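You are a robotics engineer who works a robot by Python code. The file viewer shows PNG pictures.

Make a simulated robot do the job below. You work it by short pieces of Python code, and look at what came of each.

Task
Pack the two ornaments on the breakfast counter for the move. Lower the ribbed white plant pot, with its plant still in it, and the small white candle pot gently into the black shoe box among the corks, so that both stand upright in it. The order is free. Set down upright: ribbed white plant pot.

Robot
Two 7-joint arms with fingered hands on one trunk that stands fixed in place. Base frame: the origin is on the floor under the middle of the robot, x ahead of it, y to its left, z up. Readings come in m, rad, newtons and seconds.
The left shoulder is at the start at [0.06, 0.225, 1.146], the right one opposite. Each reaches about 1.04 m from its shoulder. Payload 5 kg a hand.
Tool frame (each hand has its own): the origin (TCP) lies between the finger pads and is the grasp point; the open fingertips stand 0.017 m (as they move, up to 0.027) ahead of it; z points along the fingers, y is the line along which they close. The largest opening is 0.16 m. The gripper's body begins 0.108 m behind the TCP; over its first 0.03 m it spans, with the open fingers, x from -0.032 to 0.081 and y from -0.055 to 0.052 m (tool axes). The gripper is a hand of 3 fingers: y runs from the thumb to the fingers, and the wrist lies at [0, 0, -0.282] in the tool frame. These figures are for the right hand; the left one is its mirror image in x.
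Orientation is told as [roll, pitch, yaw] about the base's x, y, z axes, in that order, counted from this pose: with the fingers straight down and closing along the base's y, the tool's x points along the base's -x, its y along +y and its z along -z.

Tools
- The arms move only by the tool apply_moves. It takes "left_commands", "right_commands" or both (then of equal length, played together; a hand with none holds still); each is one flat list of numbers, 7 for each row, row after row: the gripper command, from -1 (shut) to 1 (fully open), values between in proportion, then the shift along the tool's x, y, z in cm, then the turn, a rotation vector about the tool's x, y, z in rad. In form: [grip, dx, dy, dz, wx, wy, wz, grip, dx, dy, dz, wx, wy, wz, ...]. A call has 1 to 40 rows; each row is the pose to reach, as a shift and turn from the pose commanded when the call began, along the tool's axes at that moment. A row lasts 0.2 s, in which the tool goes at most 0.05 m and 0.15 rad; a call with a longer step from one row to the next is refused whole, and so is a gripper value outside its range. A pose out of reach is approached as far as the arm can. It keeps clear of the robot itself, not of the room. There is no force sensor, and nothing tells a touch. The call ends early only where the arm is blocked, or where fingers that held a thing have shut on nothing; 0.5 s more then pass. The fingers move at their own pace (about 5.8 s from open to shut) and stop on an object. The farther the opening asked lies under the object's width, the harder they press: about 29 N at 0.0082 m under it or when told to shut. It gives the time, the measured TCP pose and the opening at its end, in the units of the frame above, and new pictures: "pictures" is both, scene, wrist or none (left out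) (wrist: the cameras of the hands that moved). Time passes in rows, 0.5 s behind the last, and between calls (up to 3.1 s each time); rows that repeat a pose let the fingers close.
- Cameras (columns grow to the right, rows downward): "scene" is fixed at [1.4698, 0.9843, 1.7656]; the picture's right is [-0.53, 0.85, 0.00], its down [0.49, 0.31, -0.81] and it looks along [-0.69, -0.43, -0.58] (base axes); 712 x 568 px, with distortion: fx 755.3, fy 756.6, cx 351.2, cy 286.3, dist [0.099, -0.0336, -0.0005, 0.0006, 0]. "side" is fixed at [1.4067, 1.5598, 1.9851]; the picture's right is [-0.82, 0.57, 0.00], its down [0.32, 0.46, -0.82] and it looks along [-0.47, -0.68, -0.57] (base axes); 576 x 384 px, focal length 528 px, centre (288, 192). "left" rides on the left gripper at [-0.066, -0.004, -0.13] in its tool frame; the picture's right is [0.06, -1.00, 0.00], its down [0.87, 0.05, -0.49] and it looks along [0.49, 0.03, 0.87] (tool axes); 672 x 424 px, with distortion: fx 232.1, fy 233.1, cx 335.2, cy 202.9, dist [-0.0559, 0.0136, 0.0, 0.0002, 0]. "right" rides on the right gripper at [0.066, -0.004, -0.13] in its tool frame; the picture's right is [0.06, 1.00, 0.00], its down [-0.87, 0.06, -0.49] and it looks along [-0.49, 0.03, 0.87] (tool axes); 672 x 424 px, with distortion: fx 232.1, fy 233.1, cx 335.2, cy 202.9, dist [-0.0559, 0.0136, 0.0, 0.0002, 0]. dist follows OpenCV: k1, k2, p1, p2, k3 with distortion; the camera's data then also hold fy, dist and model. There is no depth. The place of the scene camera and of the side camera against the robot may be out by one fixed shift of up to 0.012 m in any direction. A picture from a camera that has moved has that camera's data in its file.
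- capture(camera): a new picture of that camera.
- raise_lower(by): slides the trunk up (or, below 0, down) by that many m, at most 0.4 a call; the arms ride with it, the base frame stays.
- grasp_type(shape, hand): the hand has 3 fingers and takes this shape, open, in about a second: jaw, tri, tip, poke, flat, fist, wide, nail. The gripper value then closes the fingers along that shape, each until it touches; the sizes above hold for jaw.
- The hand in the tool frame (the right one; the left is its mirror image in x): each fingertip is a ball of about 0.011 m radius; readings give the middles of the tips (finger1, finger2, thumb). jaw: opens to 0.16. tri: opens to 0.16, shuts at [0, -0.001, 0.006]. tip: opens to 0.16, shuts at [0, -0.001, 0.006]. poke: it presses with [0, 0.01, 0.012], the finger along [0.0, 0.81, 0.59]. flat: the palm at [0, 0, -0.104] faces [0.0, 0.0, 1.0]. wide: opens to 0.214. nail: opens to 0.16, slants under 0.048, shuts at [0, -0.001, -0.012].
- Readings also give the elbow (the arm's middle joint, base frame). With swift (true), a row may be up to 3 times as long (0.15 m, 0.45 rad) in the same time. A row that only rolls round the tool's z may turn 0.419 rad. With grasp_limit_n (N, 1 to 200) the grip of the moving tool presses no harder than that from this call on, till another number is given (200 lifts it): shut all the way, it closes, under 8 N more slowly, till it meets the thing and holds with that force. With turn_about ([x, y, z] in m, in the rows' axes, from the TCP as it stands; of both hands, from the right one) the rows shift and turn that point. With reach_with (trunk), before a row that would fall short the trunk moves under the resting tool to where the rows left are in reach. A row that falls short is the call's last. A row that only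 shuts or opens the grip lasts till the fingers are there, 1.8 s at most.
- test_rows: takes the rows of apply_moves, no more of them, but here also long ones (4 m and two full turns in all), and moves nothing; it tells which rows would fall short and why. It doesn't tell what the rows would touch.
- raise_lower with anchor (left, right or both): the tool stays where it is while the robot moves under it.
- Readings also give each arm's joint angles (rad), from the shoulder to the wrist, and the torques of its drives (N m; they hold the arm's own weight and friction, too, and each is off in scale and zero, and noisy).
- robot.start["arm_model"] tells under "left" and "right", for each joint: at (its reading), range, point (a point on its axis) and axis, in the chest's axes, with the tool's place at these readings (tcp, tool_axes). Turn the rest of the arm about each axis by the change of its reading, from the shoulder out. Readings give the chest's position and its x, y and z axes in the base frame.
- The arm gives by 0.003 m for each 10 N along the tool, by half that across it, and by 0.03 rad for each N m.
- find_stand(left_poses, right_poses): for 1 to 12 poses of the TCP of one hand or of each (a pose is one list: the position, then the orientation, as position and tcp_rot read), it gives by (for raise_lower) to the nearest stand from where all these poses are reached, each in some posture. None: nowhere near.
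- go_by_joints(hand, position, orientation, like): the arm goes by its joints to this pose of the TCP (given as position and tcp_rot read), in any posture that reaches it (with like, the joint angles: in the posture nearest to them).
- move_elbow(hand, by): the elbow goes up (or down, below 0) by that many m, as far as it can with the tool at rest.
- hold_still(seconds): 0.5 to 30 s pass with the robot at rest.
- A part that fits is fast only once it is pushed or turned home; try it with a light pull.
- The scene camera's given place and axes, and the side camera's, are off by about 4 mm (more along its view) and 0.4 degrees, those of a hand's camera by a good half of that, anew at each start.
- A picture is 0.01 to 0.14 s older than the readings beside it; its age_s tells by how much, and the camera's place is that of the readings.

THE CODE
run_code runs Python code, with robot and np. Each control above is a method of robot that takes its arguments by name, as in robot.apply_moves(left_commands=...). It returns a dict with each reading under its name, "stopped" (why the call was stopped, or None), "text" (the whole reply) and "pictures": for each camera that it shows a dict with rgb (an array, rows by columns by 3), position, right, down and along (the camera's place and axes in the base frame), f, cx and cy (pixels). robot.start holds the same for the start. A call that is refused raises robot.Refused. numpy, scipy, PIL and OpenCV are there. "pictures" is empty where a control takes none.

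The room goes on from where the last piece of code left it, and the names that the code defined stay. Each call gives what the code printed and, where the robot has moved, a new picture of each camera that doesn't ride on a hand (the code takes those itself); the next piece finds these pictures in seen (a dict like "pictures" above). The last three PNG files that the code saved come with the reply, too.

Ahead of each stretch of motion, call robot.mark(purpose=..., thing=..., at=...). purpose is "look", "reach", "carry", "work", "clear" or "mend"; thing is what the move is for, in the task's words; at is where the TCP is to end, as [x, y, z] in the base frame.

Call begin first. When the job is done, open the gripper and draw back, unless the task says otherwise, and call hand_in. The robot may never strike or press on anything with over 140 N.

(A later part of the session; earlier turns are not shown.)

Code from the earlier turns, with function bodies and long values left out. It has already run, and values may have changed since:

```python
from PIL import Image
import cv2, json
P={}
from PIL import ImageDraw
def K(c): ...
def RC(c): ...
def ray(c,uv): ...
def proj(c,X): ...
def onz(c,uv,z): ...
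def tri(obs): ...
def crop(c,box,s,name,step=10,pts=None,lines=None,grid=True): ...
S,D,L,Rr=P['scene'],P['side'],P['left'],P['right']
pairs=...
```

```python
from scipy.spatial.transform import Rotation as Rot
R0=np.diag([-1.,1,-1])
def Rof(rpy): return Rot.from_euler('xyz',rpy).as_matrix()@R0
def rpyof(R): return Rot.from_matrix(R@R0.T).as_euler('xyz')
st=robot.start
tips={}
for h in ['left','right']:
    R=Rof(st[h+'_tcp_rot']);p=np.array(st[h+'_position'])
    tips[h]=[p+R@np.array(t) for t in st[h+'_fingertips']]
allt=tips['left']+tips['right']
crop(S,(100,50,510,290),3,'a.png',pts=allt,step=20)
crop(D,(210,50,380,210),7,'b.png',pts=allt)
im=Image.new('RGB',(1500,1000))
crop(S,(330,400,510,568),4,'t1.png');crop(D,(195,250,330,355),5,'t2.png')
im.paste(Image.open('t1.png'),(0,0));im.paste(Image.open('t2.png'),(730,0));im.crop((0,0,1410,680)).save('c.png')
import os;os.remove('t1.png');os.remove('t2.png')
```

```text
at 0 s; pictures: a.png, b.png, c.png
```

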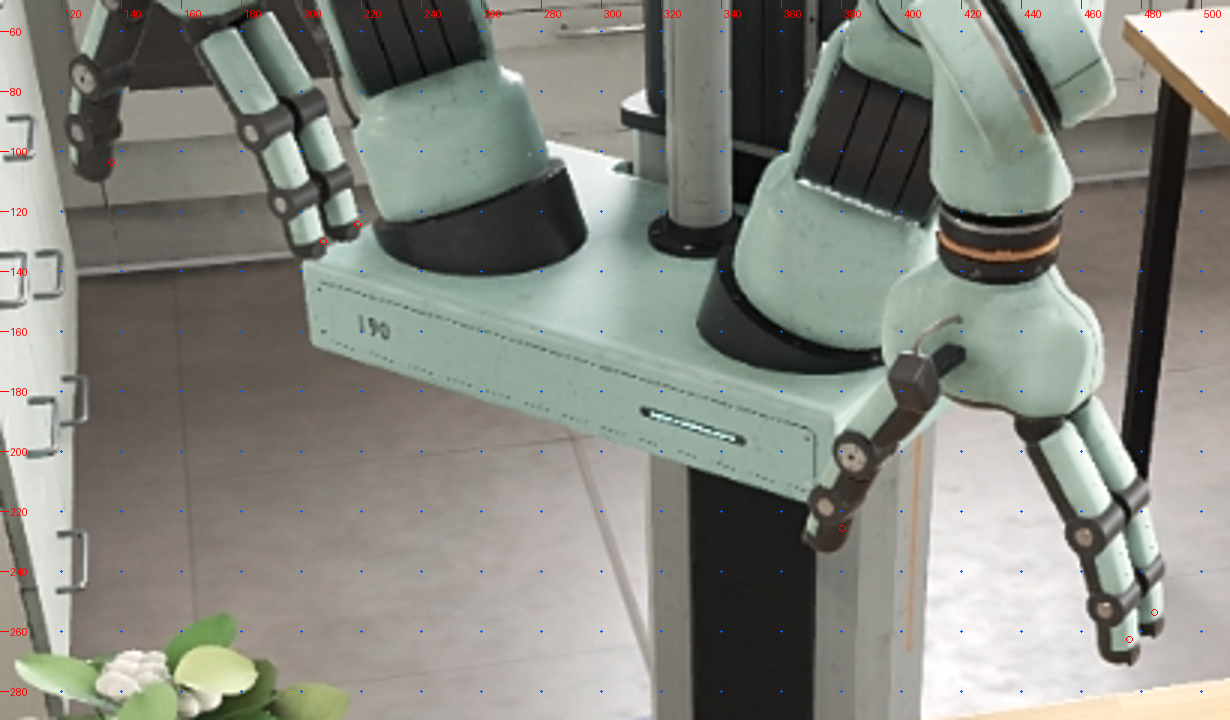

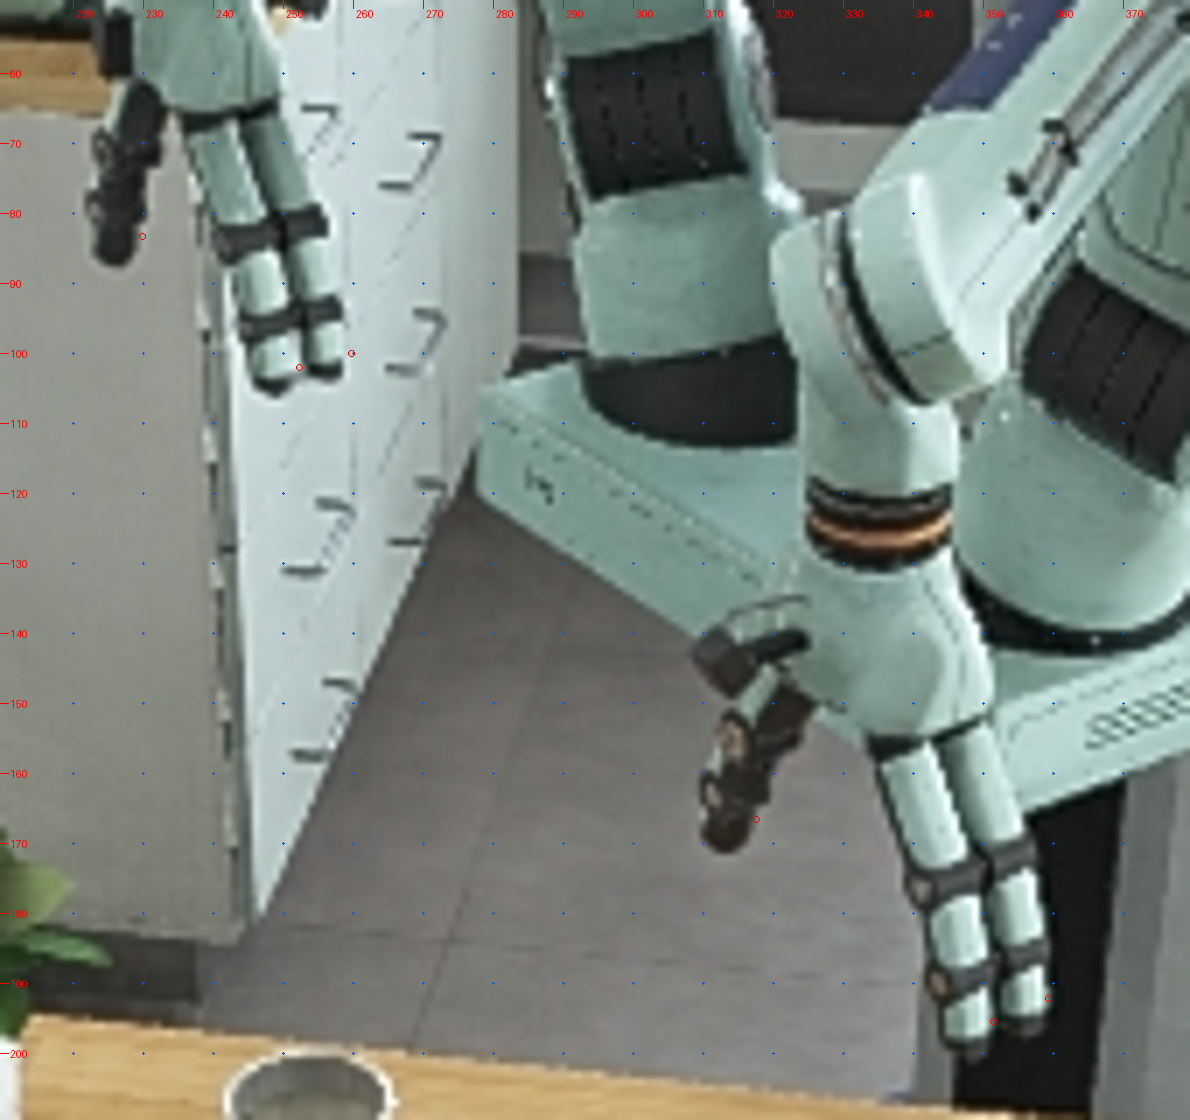

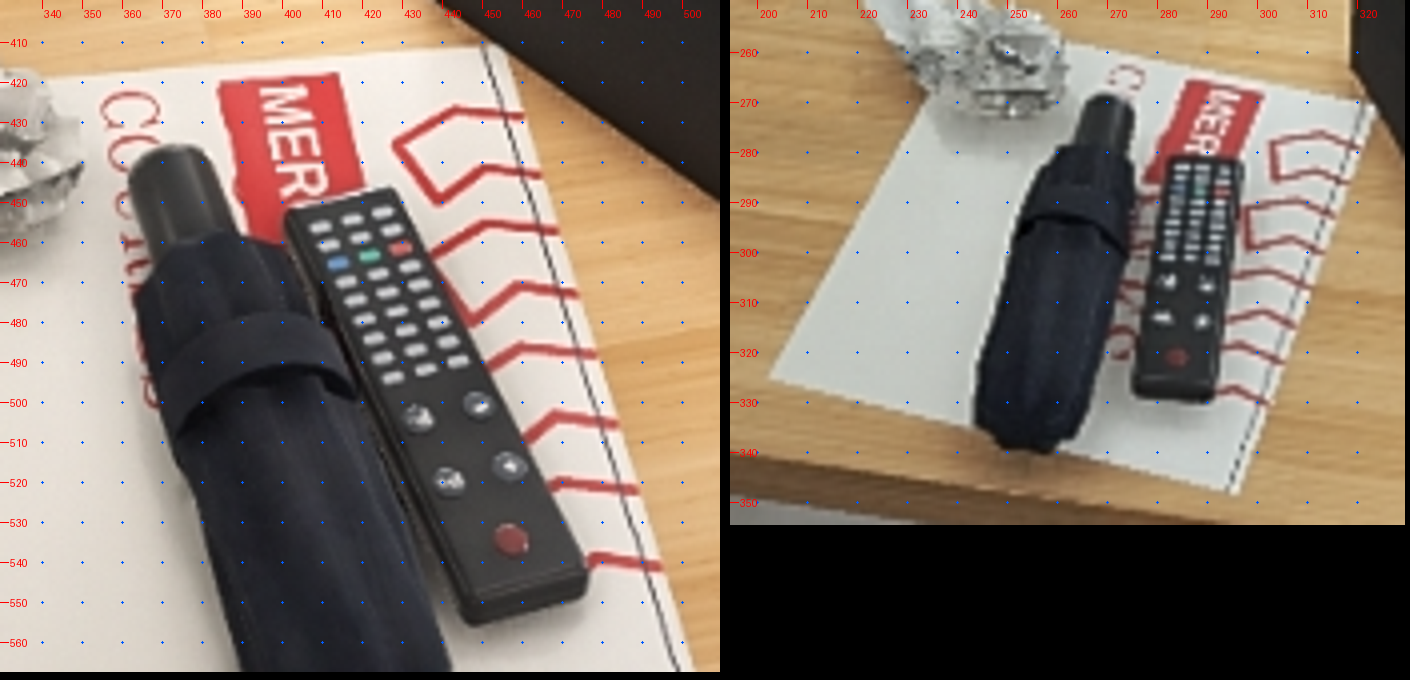

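```python
from scipy.optimize import least_squares
def adj(c,p):
    c2=dict(c);Rm=Rot.from_rotvec(p[3:6]).as_matrix()
    c2['position']=np.array(c['position'])+p[:3]
    for k in['right','down','along']: c2[k]=Rm@np.array(c[k])
    return c2
def boxpts(b):
    cx,cy,yaw,Lx,Wy,zt,zb=b
    u=np.array([np.cos(yaw),np.sin(yaw),0]);v=np.array([-np.sin(yaw),np.cos(yaw),0]);o={}
    for n,(a,bb) in dict(A=(1,-1),B=(-1,-1),C=(-1,1),D=(1,1)).items():
        for s,z in(('t',zt),('b',zb)): o[n+'_'+s]=np.array([cx,cy,z])+a*u*Lx/2+bb*v*Wy/2
    return o
obs=[]
for k,(a,b) in pairs.items(): obs+=[(0,k,a,.6),(1,k,b,.5)]
for k,uv in dict(A_t=(212.5,16.8),A_b=(256.5,35.7),B_t=(221,282.7),C_t=(85.5,260.5),B_b=(247.3,234)).items(): obs.append((2,k,uv,.7))
obs+=[(3,'A_b',(609.5,183),.8),(3,'cc',(334.5,234.5),1),(0,'cc',(91.5,334),1.5),(3,'rb',(611,267),1),(0,'rb',(457.3,534.5),.5),(1,'rb',(283.8,320.8),.5),
(3,'mer',(589.5,206),1),(0,'mer',(414,417.5),.5),(1,'mer',(301.3,267.7),.5),(3,'pc',(622.3,188.5),1),(0,'pc',(455,410.5),.7),(1,'pc',(323.8,270.3),.6),(2,'pc',(228,24.5),1.5)]
known={'l0':tips['left'][0],'l1':tips['left'][1],'l2':tips['left'][2],'r0':tips['right'][0],'r1':tips['right'][1],'r2':tips['right'][2]}
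for k,a,b in[('l0',(472.6,264),(347.5,196.7)),('l1',(481,255),(355.5,193.6)),('l2',(375.5,227),(313,167.8)),('r1',(201.8,130),(248.6,102.7)),('r0',(213.7,124.2),(255.6,100.6)),('r2',(131,104.2),(225.8,84.5))]:
    obs+=[(0,k,a,1),(1,k,b,.7)]
free=['k1','k5','cc','rb','mer','pc']
cams0=[S,D,L,Rr]
x0=np.concatenate([np.zeros(27),[.523,.76,-.28,.305,.188,1.02,.905]]+[tri([(cams0[i],uv) for i,k,uv,s in obs if k==n])[0] for n in free])
def unpack(x):
    sh=np.r_[x[24:27],0,0,0]
    cams=[adj(cams0[i],x[6*i:6*i+6]+(sh if i<2 else 0)) for i in range(4)]
    pts=boxpts(x[27:34]);pts.update(known)
    for j,n in enumerate(free): pts[n]=x[34+3*j:37+3*j]
    return cams,pts
def res(x):
    cams,pts=unpack(x);r=[]
    for i,k,uv,s in obs: r+=list((proj(cams[i],pts[k])[0]-uv)/s)
    for i in range(4):
        f=1 if i<2 else .6
        r+=list(x[6*i:6*i+3]/(.003*f))+list(x[6*i+3:6*i+6]/(.005*f))
    r+=list(x[24:27]/.006)
    r+=[(pts[n][2]-x[33])/.001 for n in['cc','mer','pc']]
    return np.array(r)
sol=least_squares(res,x0,x_scale=.01)
np.set_printoptions(precision=4,suppress=True,linewidth=150)
print(sol.cost,sol.x[:24].reshape(4,6),sol.x[24:27]);BOX=sol.x[27:34];print(BOX, np.sqrt(np.diag(np.linalg.inv(sol.jac.T@sol.jac)))[27:34])
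cams,pts=unpack(sol.x);S2,D2,L2,R2=cams
for k in pts:print(k,pts[k])
ZT=BOX[6]
# pots
def circ(c,r,z,n=90): 
    t=np.linspace(0,2*np.pi,n);return np.c_[c[0]+r*np.cos(t),c[1]+r*np.sin(t),np.full(n,z)]
def fitc(ob,x0,zfix=None):
    def f(x):
        r=[]
        for c,uvs in ob:
            pp=proj(c,circ(x[:2],x[2],x[3] if zfix is None else zfix,1500))
            for uv in uvs: r.append(cv2.pointPolygonTest(pp.astype(np.float32),(float(uv[0]),float(uv[1])),True))
        return r
    s=least_squares(f,x0,diff_step=1e-3);return s.x,np.round(s.fun,1)
crim=fitc([(S2,[(250.5,328),(298.3,325),(275,311.8),(274,342.3),(257,317.5),(292,316.5),(258,338.5),(291,337)]),(D2,[(241.2,207),(266,206.5),(253.5,199),(253.5,214)])],[.7,.4,.04,.98]);print('candle rim',crim)
prim=fitc([(S2,[(115.2,342),(122,355.5),(135,361.5),(150,363),(170,360),(190,349.5),(200.5,333),(121,328.5)]),(D2,[(171.3,197),(177,204),(190,207),(203,204),(210,199.5)])],[.85,.3,.06,1.04]);print('plant rim',prim)
print('plant base',fitc([(S2,[(140,421),(150,427),(165,429.3),(180,426.5),(195,418.5),(204,408)]),(D2,[(181,237),(188,240.3),(196,240.8),(205,238.5),(211.5,233.5)]),(R2,[(407,258),(412,249),(420,244),(431,241.5),(441,244)])],[.85,.3,.05,ZT],ZT+.004))
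print('candle base',fitc([(S2,[(258,364),(266,369.5),(276,371),(288,368.5),(296,361.5)]),(D2,[(246,226.5),(254,229.3),(262,227)])],[.7,.4,.04,ZT],ZT+.003))
```

```text
16.96760552550532 [[-0.0028 -0.0004 -0.0015 -0.0012 -0.0006 -0.001 ]
 [ 0.0005  0.0007  0.0009 -0.0008  0.0019 -0.0027]
 [-0.0002  0.0012 -0.0004  0.0015  0.0012  0.0004]
 [ 0.0006 -0.0004 -0.0001 -0.0015 -0.0008 -0.0006]] [-0.0092  0.001  -0.0025]
[ 0.5058  0.7597 -0.2743  0.3084  0.1885  1.0146  0.8993] [0.0014 0.0011 0.0023 0.0012 0.0007 0.0012 0.0014]
A_t [0.6288 0.6271 1.0146]
A_b [0.6288 0.6271 0.8993]
B_t [0.3319 0.7107 1.0146]
B_b [0.3319 0.7107 0.8993]
C_t [0.3829 0.8922 1.0146]
C_b [0.3829 0.8922 0.8993]
D_t [0.6798 0.8086 1.0146]
D_b [0.6798 0.8086 0.8993]
l0 [0.5317 0.6272 1.1044]
l1 [0.5018 0.628  1.1048]
l2 [0.5161 0.4447 1.1054]
r0 [0.5155 0.1065 1.2071]
r1 [0.546  0.1065 1.2073]
r2 [ 0.5312 -0.076   1.2097]
k1 [0.499  0.6845 0.9338]
k5 [0.3612 0.7251 0.933 ]
cc [0.8056 0.0295 0.899 ]
rb [0.8573 0.7717 0.9167]
mer [0.687  0.6179 0.8995]
pc [0.6399 0.6648 0.8995]
candle rim (array([0.6857, 0.3492, 0.0401, 0.967 ]), array([ 0.2,  0. , -0.2, -0.3, -0.1,  0.5,  0.3, -0.1, -0.1, -0.2, -0.6, -0.1]))
plant rim (array([0.8618, 0.2699, 0.0622, 1.0367]), array([ 0.1, -0.1, -0. ,  0.1, -0.1,  0.1,  0.1,  0.1, -0.6,  0.4, -0.1,  0. , -0.4]))
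plant base (array([0.8653, 0.2736, 0.0572, 0.8993]), array([ 0.5, -0.1, -0.5, -0.4,  0. ,  0.5,  0.2, -0. , -0.2, -0.3, -0.3,  0.5, -0.6, -0.6, -0.4,  0.9]))
candle base (array([1.2612, 0.7622, 0.6784, 0.8993]), array([-4.7,  1.3,  3.4,  1.3,  0.5,  0.1,  1.1, -3.1]))
at 0 s; pictures: none, as the robot has not moved
```

```python
def hull(c,ptsl):
    pp=proj(c,np.vstack(ptsl)).astype(np.float32);return cv2.convexHull(pp)
def fitpot(rim,sil,x0):
    def f(x):
        cx,cy,rt,zt,rb,ch=x;r=[]
        for c,uvs in rim:
            pp=proj(c,circ(x[:2],rt,zt,720)).astype(np.float32)
            r+=[cv2.pointPolygonTest(pp,(float(u),float(v)),True) for u,v in uvs]
        for c,uvs in sil:
            h=hull(c,[circ(x[:2],rt,zt,360),circ(x[:2],rb,ZT+ch,360),circ(x[:2],rb-.3*ch,ZT+.3*ch,360),circ(x[:2],rb-ch,ZT,360)])
            r+=[cv2.pointPolygonTest(h,(float(u),float(v)),True) for u,v in uvs]
        r.append((ch-.006)/.004)
        return r
    s=least_squares(lambda y:f(y-1),np.array(x0)+1,diff_step=2e-4);return s.x-1,np.round(s.fun,1)
pl=fitpot([(S2,[(115.2,342),(122,355.5),(135,361.5),(150,363),(170,360),(190,349.5),(200.5,333),(121,328.5)]),(D2,[(171.3,197),(177,204),(190,207),(203,204),(210,199.5)])],
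 [(S2,[(140,421),(150,427),(165,429.3),(180,426.5),(195,418.5),(204,408),(123,372),(131,400),(203.5,360),(206,390)]),(D2,[(181,237),(188,240.3),(196,240.8),(205,238.5),(211.5,233.5),(174,212),(177,225),(212.7,210),(213,225)]),(R2,[(407,258),(412,249),(420,244),(431,241.5),(441,244),(411,280),(417,297),(452,255),(459,264)])],[.862,.27,.062,1.037,.055,.006]);print(pl)
ca=fitpot([(S2,[(250.5,328),(298.3,325),(275,311.8),(274,342.3),(257,317.5),(292,316.5),(258,338.5),(291,337)]),(D2,[(241.2,207),(266,206.5),(253.5,199),(253.5,214)])],
 [(S2,[(258,364),(266,369.5),(276,371),(288,368.5),(296,361.5),(253.7,350),(298.2,348)]),(D2,[(246,226.5),(254,229.3),(262,227),(243,219),(265.6,219)])],[.686,.349,.04,.967,.038,.006]);print(ca)
PL=pl[0];CA=ca[0]
leaves={'tipL':((104.5,270.5),(173.8,160.5)),'top':((175,254),(206,159)),'right':((225,301.5),(225.3,186.7)),'yel':((185.5,274),(206.8,168)),'olive':((216,282),(220,176)),'low':((214.5,331),(211.5,198)),'fl':((144,274),(189,165)),'fl2':((111,294),(174,171.5)),'left':((78.5,306),(160.5,174)),'ll':((90,333.5),(160,186))}
for k,(a,b) in leaves.items():
    X,e=tri([(S2,a),(D2,b)]);print(k,X,X[:2]-PL[:2],np.linalg.norm(X[:2]-PL[:2]).round(3),e)
u=np.array([np.cos(BOX[2]),np.sin(BOX[2]),0]);v=np.array([-u[1],u[0],0]);BC=np.array([BOX[0],BOX[1],0])
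def tobox(X): return np.array([(X-BC)@u,(X-BC)@v,X[2]])
def frombox(a,b,z): return BC+a*u+b*v+[0,0,z]
corks=[onz(S2,uv,.9335) for uv in[(503,349.3),(516.3,341.3),(529,332.6),(542,323.6),(555.2,314.8)]]+[onz(L2,uv,.9335) for uv in[(93,19),(118.3,128.5),(125,152.5),(130,175),(134.5,196)]]
for c in corks:print(c,tobox(c))
print('cork dia',np.linalg.norm(onz(S2,(494.7,348),.9335)-onz(S2,(511.3,350.5),.9335)))
ln=[circ(PL,PL[2],PL[3]),circ(PL,PL[4],ZT+PL[5]),circ(CA,CA[2],CA[3]),circ(CA,CA[4],ZT+CA[5])]
crop(S2,(70,240,320,440),5,'a.png',lines=ln,grid=False)
crop(R2,(320,100,672,380),3,'c.png',lines=ln,grid=False)
print('paper',[tri([(S2,a),(D2,b)]) for a,b in [((257,426),(221,248.5))]],onz(S2,(305,435),.93),onz(S2,(350,435),.92))
print('edge',onz(S2,(300,305),.9),onz(S2,(712,249),.9))
```

```text
(array([0.8651, 0.2736, 0.0617, 1.0402, 0.0563, 0.0039]), array([ 0.1,  0. ,  0.1,  0.2, -0. ,  0.1, -0.1, -0. , -0.1,  0.5, -0.2, -0.3, -0.9, -0.2, -0.1, -0.3, -0.1,  0.2,  0.2, -0.1, -0.2, -0.1,  0.2,
        0. ,  0.1,  0.1, -0.1, -0.3, -0.2,  0.2, -0.7, -0.2,  0.2, -0.5, -0.3, -0.2,  0.8, -0. ,  0.9,  0.7,  0.1, -0.5]))
(array([0.6863, 0.3499, 0.0401, 0.9678, 0.0372, 0.0052]), array([ 0. ,  0.2, -0.2, -0.3, -0.2,  0.5,  0.2, -0. , -0.1, -0.3, -0.6, -0.1,  0. , -0. , -0.1, -0.4, -0.1, -0.1,  0.2,  0.6,  0.1,  0.1,  0.4,
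       -0.2, -0.2]))
tipL [0.8791 0.2032 1.139 ] [ 0.0141 -0.0703] 0.072 [array([0.1, 0.9]), array([ 0.1, -0.4])]
top [0.7984 0.2641 1.1453] [-0.0666 -0.0095] 0.067 [array([-0. ,  0.1]), array([0., 0.])]
right [0.7711 0.326  1.0651] [-0.0939  0.0524] 0.108 [array([-0.1, -0.2]), array([0. , 0.1])]
yel [0.8141 0.2962 1.1324] [-0.051   0.0226] 0.056 [array([-0.1, -1.1]), array([-0. ,  0.6])]
olive [0.7874 0.3284 1.1123] [-0.0776  0.0549] 0.095 [array([-0.1, -0.1]), array([0. , 0.1])]
low [0.8399 0.3646 1.0713] [-0.0251  0.091 ] 0.094 [array([-0. , -0.4]), array([-0. ,  0.2])]
fl [0.8516 0.2522 1.1362] [-0.0134 -0.0214] 0.025 [array([-0. ,  0.1]), array([ 0., -0.])]
fl2 [0.8899 0.22   1.1108] [ 0.0249 -0.0535] 0.059 [array([0. , 0.7]), array([ 0.1, -0.3])]
left [0.9214 0.1841 1.0946] [ 0.0563 -0.0895] 0.106 [array([0. , 0.9]), array([ 0.1, -0.4])]
ll [0.9452 0.2297 1.0816] [ 0.0802 -0.0439] 0.091 [array([-0. , -0.2]), array([0. , 0.1])]
[0.4988 0.6843 0.9335] [ 0.0136 -0.0744  0.9335]
[0.4673 0.6952 0.9335] [-0.0196 -0.0725  0.9335]
[0.4339 0.7047 0.9335] [-0.0544 -0.0724  0.9335]
[0.3984 0.7146 0.9335] [-0.0913 -0.0725  0.9335]
[0.3622 0.7253 0.9335] [-0.129  -0.072   0.9335]
[0.6539 0.7948 0.9335] [0.1329 0.0739 0.9335]
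[0.5387 0.8272 0.9335] [0.0134 0.0739 0.9335]
[0.5061 0.8344 0.9335] [-0.02    0.072   0.9335]
[0.4725 0.8441 0.9335] [-0.0549  0.0723  0.9335]
[0.438  0.8545 0.9335] [-0.091   0.0729  0.9335]
cork dia 0.02731896768943248
paper [(array([0.8644, 0.4493, 0.9446]), [array([-0., -0.]), array([0., 0.])])] [0.8309 0.5112 0.93  ] [0.7879 0.5627 0.92  ]
edge [0.5427 0.2974 0.9   ] [-0.0618  0.9067  0.9   ]
at 0 s; pictures: a.png, c.png
```

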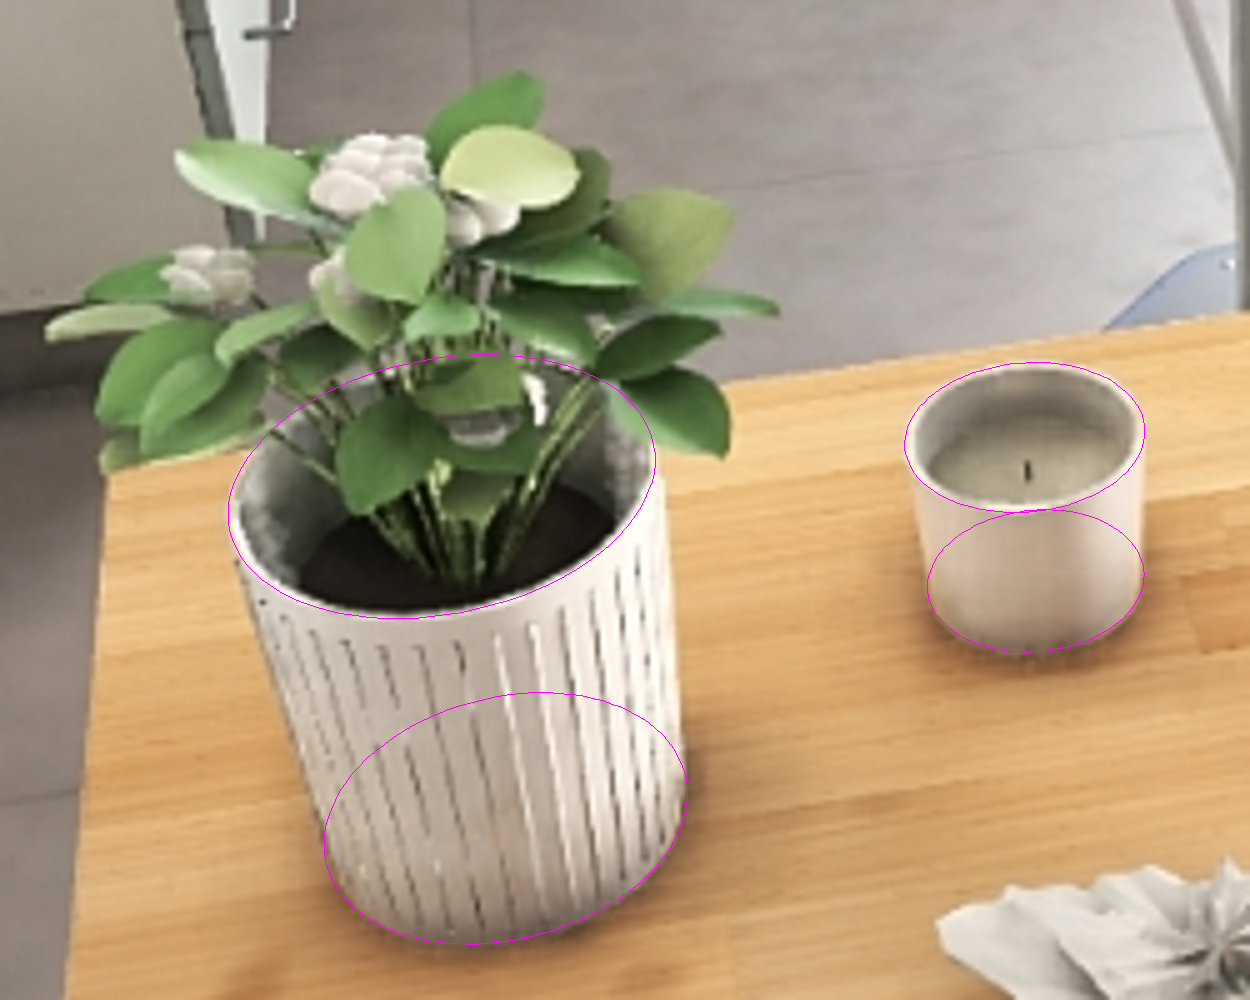

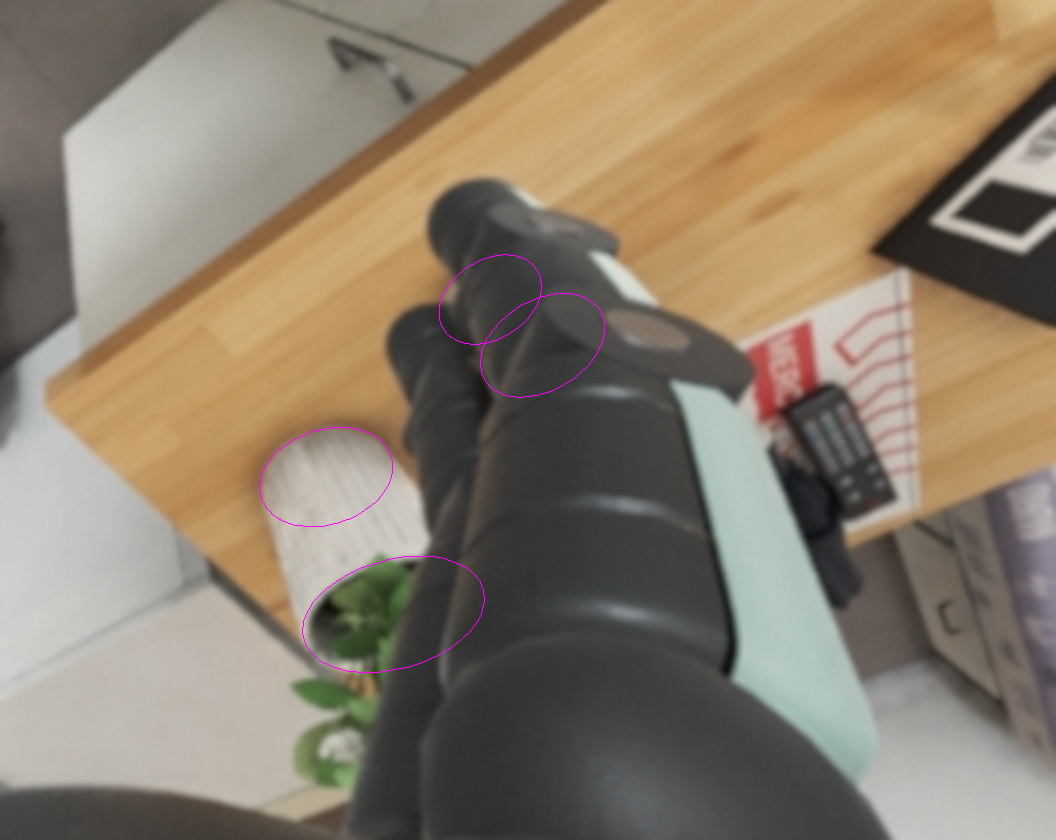

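```python
def avg(cam,n=6):
    ims=[robot.capture(camera=cam)['pictures'][cam] for _ in range(n)]
    c=dict(ims[0]);c['rgb']=np.mean([i['rgb'] for i in ims],0).round().astype(np.uint8);return c
XS=sol.x.copy()
def fixc(name,c):
    i=['scene','side'].index(name);return adj(c,XS[6*i:6*i+6]+np.r_[XS[24:27],0,0,0])
S2['rgb']=avg('scene')['rgb'];D2['rgb']=avg('side')['rgb'];R2['rgb']=avg('right')['rgb']
crop(S2,(70,245,235,370),8,'a.png');crop(D2,(155,152,232,212),16,'b.png',step=5);crop(R2,(400,270,480,375),10,'c.png')
Rl=Rof(st['left_tcp_rot']);pl0=np.array(st['left_position'])
for k,o in {'f_pip':[(S2,(461.3,228.5)),(D2,(341,176.3)),(L2,(143.5,204.5))],'f_dip':[(S2,(467.7,252.7)),(D2,(343.5,190.3)),(L2,(171,170.3))],
 't_pip':[(S2,(383.3,201.7)),(D2,(314,155)),(L2,(514,209))],'t_dip':[(S2,(374.7,218.7)),(D2,(311,163.5)),(L2,(496,176))],'f_base':[(S2,(446,192)),(D2,(337.5,156))],'cam':[(S2,(404,175)),(D2,(313,143.5))]}.items():
    X,e=tri(o);print(k,Rl.T@(X-pl0),e)
```

```text
f_pip [-0.0266  0.0711 -0.0576] [array([-0.2, -0. ]), array([0. , 0.1]), array([-0.6,  0.8])]
f_dip [-0.0262  0.0856 -0.0182] [array([-0. ,  0.4]), array([ 0.1, -0.2]), array([ 0. , -0.3])]
t_pip [-0.0164 -0.0696 -0.0571] [array([-0., -0.]), array([0. , 0.1]), array([0.6, 0.1])]
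t_dip [-0.0127 -0.0873 -0.0177] [array([-0.2,  0.3]), array([ 0.2, -0.2]), array([ 0.1, -0.6])]
f_base [-0.0137  0.0359 -0.1036] [array([-0.1, -0.1]), array([0. , 0.1])]
cam [-0.0718 -0.0055 -0.1453] [array([0. , 0.5]), array([ 0. , -0.2])]
at 0 s; pictures: a.png, b.png, c.png
```

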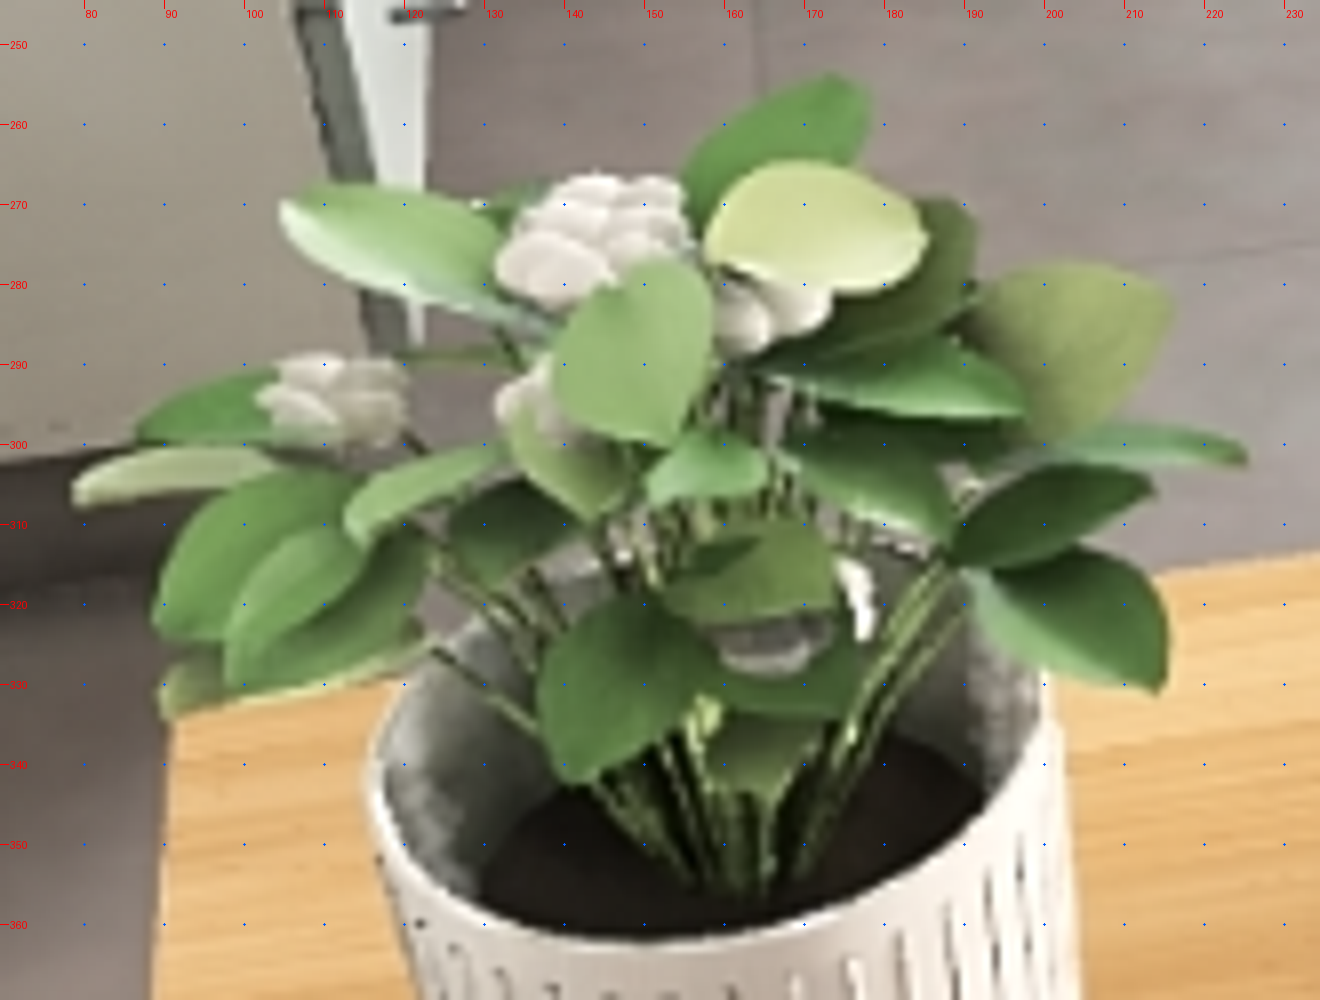

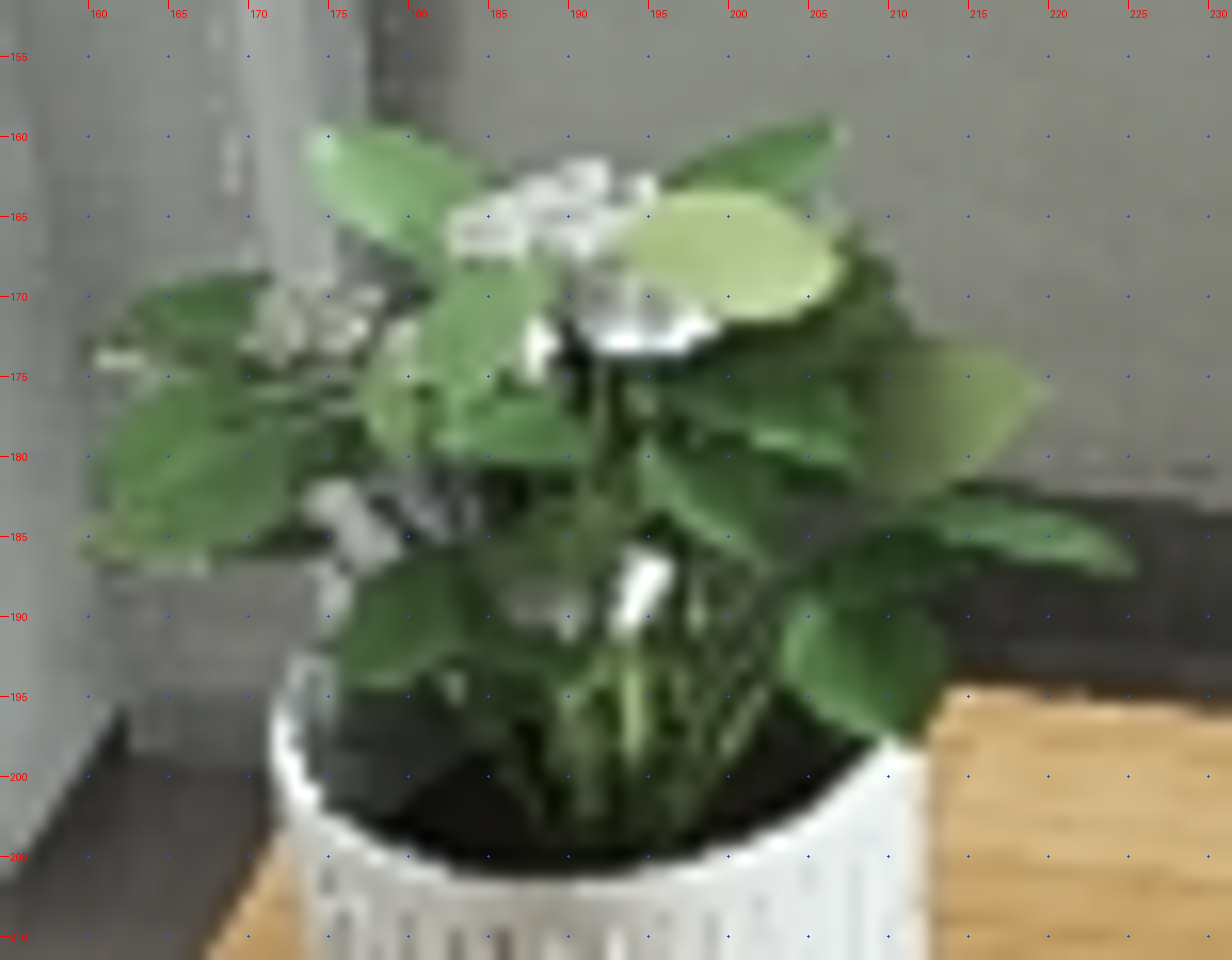

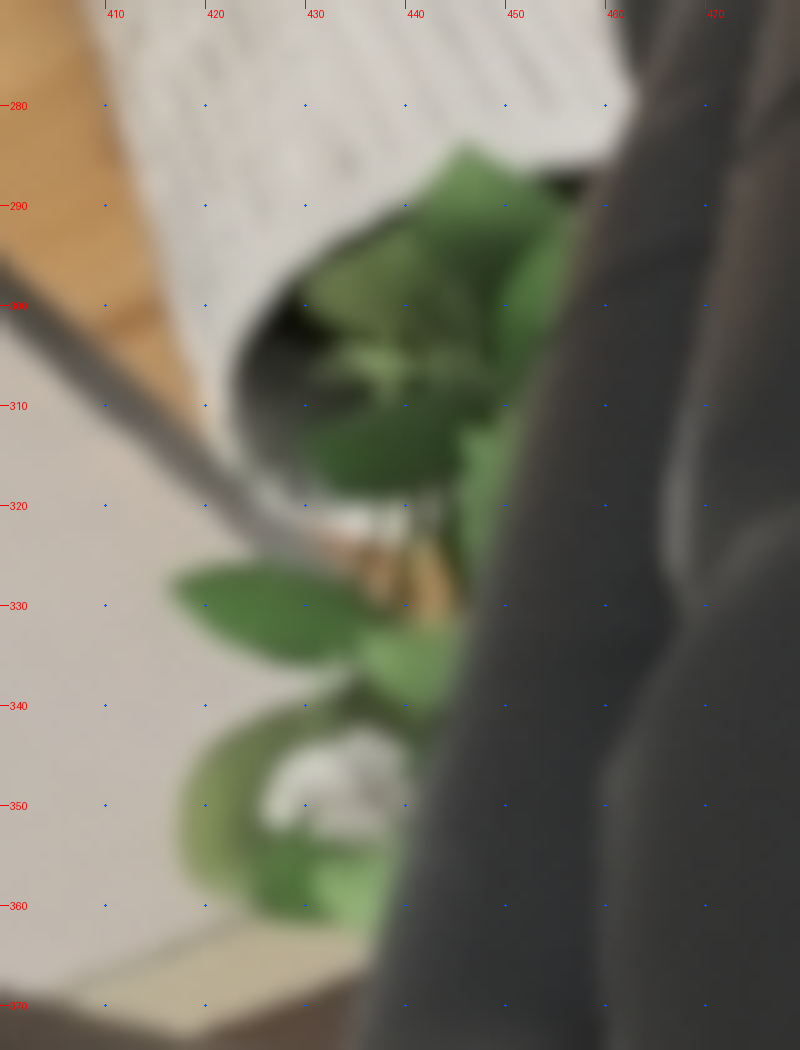

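```python
polyS=[(104,270),(110,267),(128,269),(136,267),(145,265.5),(155,266),(160,258),(174,253),(178.5,258),(178,266),(184,269),(190,269.5),(192,280),(205,277),(216.5,280),(214,290),(206,297),(220,298),(226,302),(212,303),(214,307),(205,313),(213,317),(215.5,331),(200,328),(195,345),(150,358),(137,337),(122,327),(105,331),(89.5,334.5),(90,327),(88,321),(92,308),(78,307.5),(80,302),(87,298),(100,291),(106,288.5),(120,288),(130,287),(117,281)]
polyD=[(173,159.5),(179,159),(185,163),(191,161),(196,162.5),(206,158.5),(207.5,160),(205,164.5),(208,165.5),(211.5,172),(218,173),(220.5,176),(214,182),(222,184),(225.7,187.5),(214,187.5),(213.7,193),(211,198.5),(200,203),(182,200),(175,193.5),(176,187),(167,187.5),(159,186.5),(160,180),(162,176),(160,174),(163,170),(170,168.3),(178,168.5),(175,164.5)]
polyR=[(446,283.5),(452,288),(458,288),(464,270),(560,200),(600,420),(430,420),(436,363),(425,362),(418,358),(417,350),(420,343),(431,338),(422,334),(416,328),(424,325),(431,322),(430,314),(429.5,298),(440,291)]
g=np.mgrid[-.13:.13:.003,-.13:.13:.003,1.045:1.16:.003].reshape(3,-1).T+[PL[0],PL[1],0]
keep=np.ones(len(g),bool)
for c,pg in[(S2,polyS),(D2,polyD),(R2,polyR)]:
    m=np.zeros((c['rgb'].shape[0]*4,c['rgb'].shape[1]*4),np.uint8);cv2.fillPoly(m,[np.round(np.array(pg)*4).astype(np.int32)],1)
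    uv=np.round(proj(c,g)*4).astype(int);uv[:,0]=uv[:,0].clip(0,m.shape[1]-1);uv[:,1]=uv[:,1].clip(0,m.shape[0]-1)
    keep&=m[uv[:,1],uv[:,0]]>0
H=g[keep];d=H[:,:2]-PL[:2];ang=np.degrees(np.arctan2(d[:,1],d[:,0]))%360;rad=np.hypot(*d.T)
zs=np.arange(1.045,1.16,.015);print('   ',zs)
for a in range(100,330,10):
    print(a,np.array([max(rad[(abs(ang-a)<5)&(H[:,2]>=z)&(H[:,2]<z+.015)],default=0) for z in zs]).round(3))
def Rside(head,tilt):
    h,t=np.radians([head,tilt]);z=np.array([np.cos(h)*np.cos(t),np.sin(h)*np.cos(t),-np.sin(t)]);y=np.array([-np.sin(h),np.cos(h),0]);return np.c_[np.cross(y,z),y,z]
pp=frombox(.068,0,1.024)
for hd in[20,35,50]:
    print(hd,robot.find_stand(left_poses=[list(np.r_[PL[:2],1.02,rpyof(Rside(hd,20))]),list(np.r_[PL[:2],1.17,rpyof(Rside(hd,20))]),list(np.r_[pp,rpyof(Rside(74.3,20))])])['text'])
```

```text
[1.045 1.06  1.075 1.09  1.105 1.12  1.135 1.15 ]
100 [0.069 0.086 0.105 0.107 0.107 0.119 0.129 0.111]
110 [0.065 0.092 0.095 0.095 0.109 0.117 0.102 0.106]
120 [0.075 0.085 0.087 0.102 0.106 0.094 0.099 0.092]
130 [0.073 0.08  0.1   0.103 0.095 0.094 0.095 0.06 ]
140 [0.072 0.086 0.103 0.098 0.094 0.094 0.06  0.055]
150 [0.072 0.106 0.103 0.094 0.096 0.084 0.062 0.048]
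160 [0.108 0.107 0.089 0.096 0.093 0.067 0.062 0.051]
170 [0.109 0.097 0.101 0.097 0.081 0.067 0.057 0.056]
180 [0.106 0.109 0.106 0.094 0.076 0.07  0.064 0.061]
190 [0.114 0.118 0.107 0.088 0.078 0.075 0.075 0.028]
200 [0.083 0.108 0.103 0.097 0.088 0.09  0.077 0.026]
210 [0.093 0.112 0.116 0.118 0.114 0.097 0.058 0.023]
220 [0.079 0.1   0.117 0.126 0.113 0.079 0.046 0.021]
230 [0.076 0.095 0.114 0.114 0.094 0.072 0.048 0.021]
240 [0.073 0.081 0.088 0.096 0.095 0.073 0.049 0.019]
250 [0.06  0.067 0.074 0.089 0.094 0.07  0.043 0.017]
260 [0.054 0.059 0.067 0.095 0.099 0.089 0.058 0.016]
270 [0.049 0.052 0.082 0.085 0.079 0.091 0.076 0.031]
280 [0.047 0.057 0.083 0.08  0.079 0.073 0.079 0.057]
290 [0.046 0.08  0.08  0.084 0.084 0.064 0.064 0.059]
300 [0.048 0.08  0.076 0.093 0.093 0.073 0.051 0.054]
310 [0.083 0.081 0.089 0.094 0.096 0.085 0.045 0.045]
320 [0.04  0.079 0.09  0.089 0.091 0.085 0.069 0.04 ]
20 by: 0.0
35 by: 0.0
50 by: 0.0
at 0 s; pictures: scene, side
```

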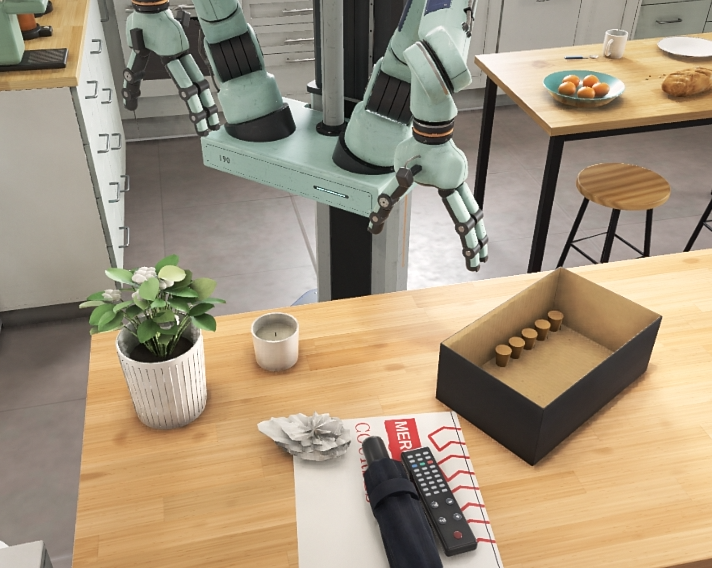

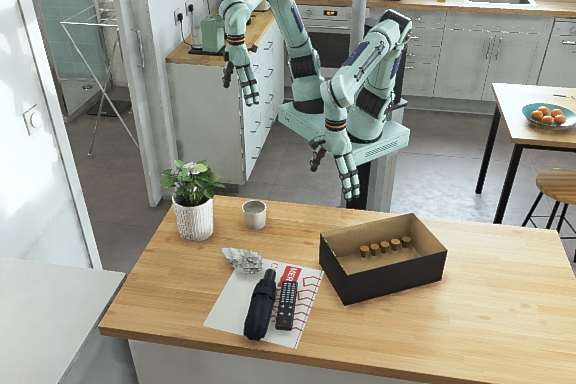

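```python
from scipy.interpolate import BSpline
from scipy.spatial.transform import Slerp
CMD={'p':np.array([0.5166,0.5359,1.1108]),'R':Rof([0,0,0]),'g':1.0}
def G(w): return float(np.clip(w/0.08-1,-1,1))
def prof(n,a=.3,b=.3):
    t=(np.arange(2000)+.5)/2000;vv=np.ones_like(t)
    if a>0: vv*=np.sin(np.clip(t/a,0,1)*np.pi/2)
    if b>0: vv*=np.sin(np.clip((1-t)/b,0,1)*np.pi/2)
    s=np.r_[0,np.cumsum(vv)];s/=s[-1];return np.interp(np.arange(1,n+1)/n,np.linspace(0,1,2001),s)
def curve(cp,k=2):
    cp=np.array(cp,float);k=min(k,len(cp)-1)
    kn=np.r_[np.zeros(k),np.linspace(0,1,len(cp)-k+1),np.ones(k)]
    X=BSpline(kn,cp,k)(np.linspace(0,1,1000));s=np.r_[0,np.cumsum(np.linalg.norm(np.diff(X,axis=0),axis=1))];return X,s/max(s[-1],1e-9)
def seg(cps,R1,g,n,start=None,rs=(0,1),a=.3,b=.3):
    p0,Ra=(CMD['p'],CMD['R']) if start is None else start[:2]
    X,s=curve([p0]+list(cps));sl=Slerp([0,1],Rot.from_matrix([Ra,R1]));out=[]
    for q in prof(n,a,b):
        f=np.clip((q-rs[0])/(rs[1]-rs[0]),0,1)
        if rs!=(0,1): f=.5*f+.5*(3*f*f-2*f**3)
        out.append((np.array([np.interp(q,s,X[:,i]) for i in range(3)]),sl(f).as_matrix(),g))
    return out
def rows(path):
    p0,Ra=CMD['p'],CMD['R'];o=[]
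    for p,R,g in path: o+=[g]+list(Ra.T@(p-p0)*100)+list(Rot.from_matrix(Ra.T@R).as_rotvec())
    return [float(x) for x in o]
def steps(path):
    q=[(CMD['p'],CMD['R'],0)]+path
    return np.array([[np.linalg.norm(b[0]-a[0]),Rot.from_matrix(a[1].T@b[1]).magnitude()] for a,b in zip(q,q[1:])])
def show(r):
    for k in['stopped','time_s','left_position','left_tcp_rot','left_width','left_fingertips','left_joint angles','left_joint torques','left_elbow','right_position','chest position']: print(k,r.get(k))
    print('cmd',CMD['p'],rpyof(CMD['R']))
def go(path,pictures='wrist'):
    kw={'pictures':pictures} if pictures else {}
    r=robot.apply_moves(left_commands=rows(path),**kw)
    CMD.update(p=path[-1][0],R=path[-1][1],g=path[-1][2]);show(r)
    if r['stopped']: print(r['text'])
    return r
# hand-camera correction, in the tool frame
dLp=Rl.T@XS[12:15];dLr=Rl.T@XS[15:18]
def fixL(r):
    R=Rof(r['left_tcp_rot']);return adj(r['pictures']['left'],np.r_[R@dLp,R@dLr])
Rc=Rof([0,0,.7]);Rcp=Rof([0,0,BOX[2]+np.pi/2])
cab=np.r_[CA[:2],1.02]
path=seg([[CA[0]-.01,CA[1]+.01,1.10],cab],Rc,G(.108),11,rs=(0,.85))
print(steps(path).max(0))
t=robot.test_rows(left_commands=rows(path+[(np.r_[CA[:2],.951],Rc,0),(np.r_[CA[:2],1.1],Rc,0),(frombox(-.054,0,1.1),Rcp,0),(frombox(-.054,0,.954),Rcp,0),(frombox(-.054,0,1.1),Rcp,0)]));print(t['text'])
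```

```text
[0.0329 0.1186]
every row is in reach
left fingertips at the last pose, as now bent (base frame): [[0.371, 0.813, 1.094], [0.363, 0.784, 1.094], [0.543, 0.749, 1.095]]
at 0 s; pictures: scene, side
```

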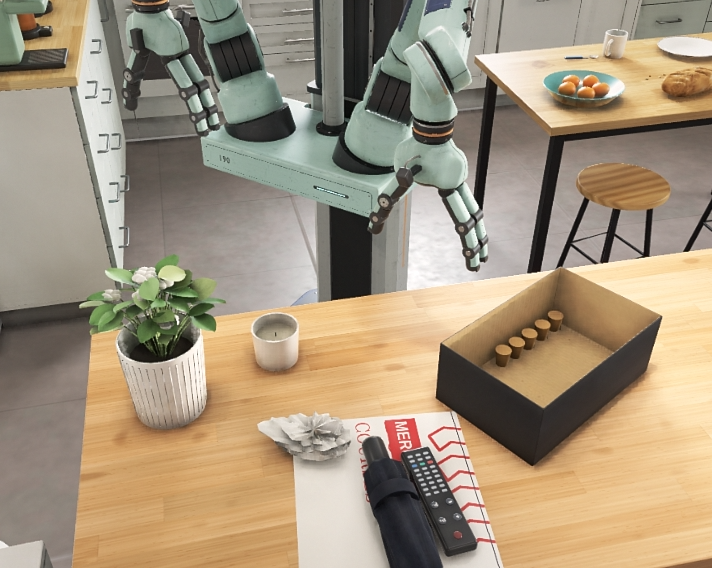

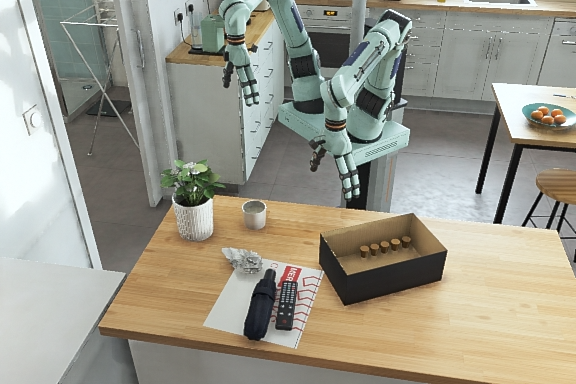

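```python
Rc=Rof([0,0,.48])
path=seg([[CA[0]-.015,CA[1]+.015,1.10],cab],Rc,G(.108),11,rs=(0,.85))
robot.mark(purpose='reach',thing='small white candle pot',at=[float(CA[0]),float(CA[1]),.951])
r=go(path);L3=fixL(r)
crop(L3,(0,0,672,424),2,'a.png',lines=ln,step=20)
S3=fixc('scene',avg('scene',2));crop(S3,(70,130,390,440),3,'b.png',step=20)
```

```text
stopped None
time_s 2.6
left_position [0.6879, 0.349, 1.0197]
left_tcp_rot [0.003, 0.0, 0.479]
left_width 0.1075
left_fingertips [[-0.015, 0.0637, 0.0053], [0.0152, 0.0638, 0.0068], [0.0003, -0.0655, 0.0048]]
left_joint angles [0.054, 0.698, -0.082, 1.253, -0.716, 1.382, 1.669]
left_joint torques [-8.63, -23.5, 2.46, -10.9, -0.14, 0.06, -0.07]
left_elbow [0.3465, 0.3407, 1.4026]
right_position [0.5312, 0.0167, 1.2142]
chest position [-0.0003, 0.0004, 1.1458]
cmd [0.6863 0.3499 1.02  ] [0.   0.   0.48]
at 3 s; pictures: scene, side, a.png, b.png
```

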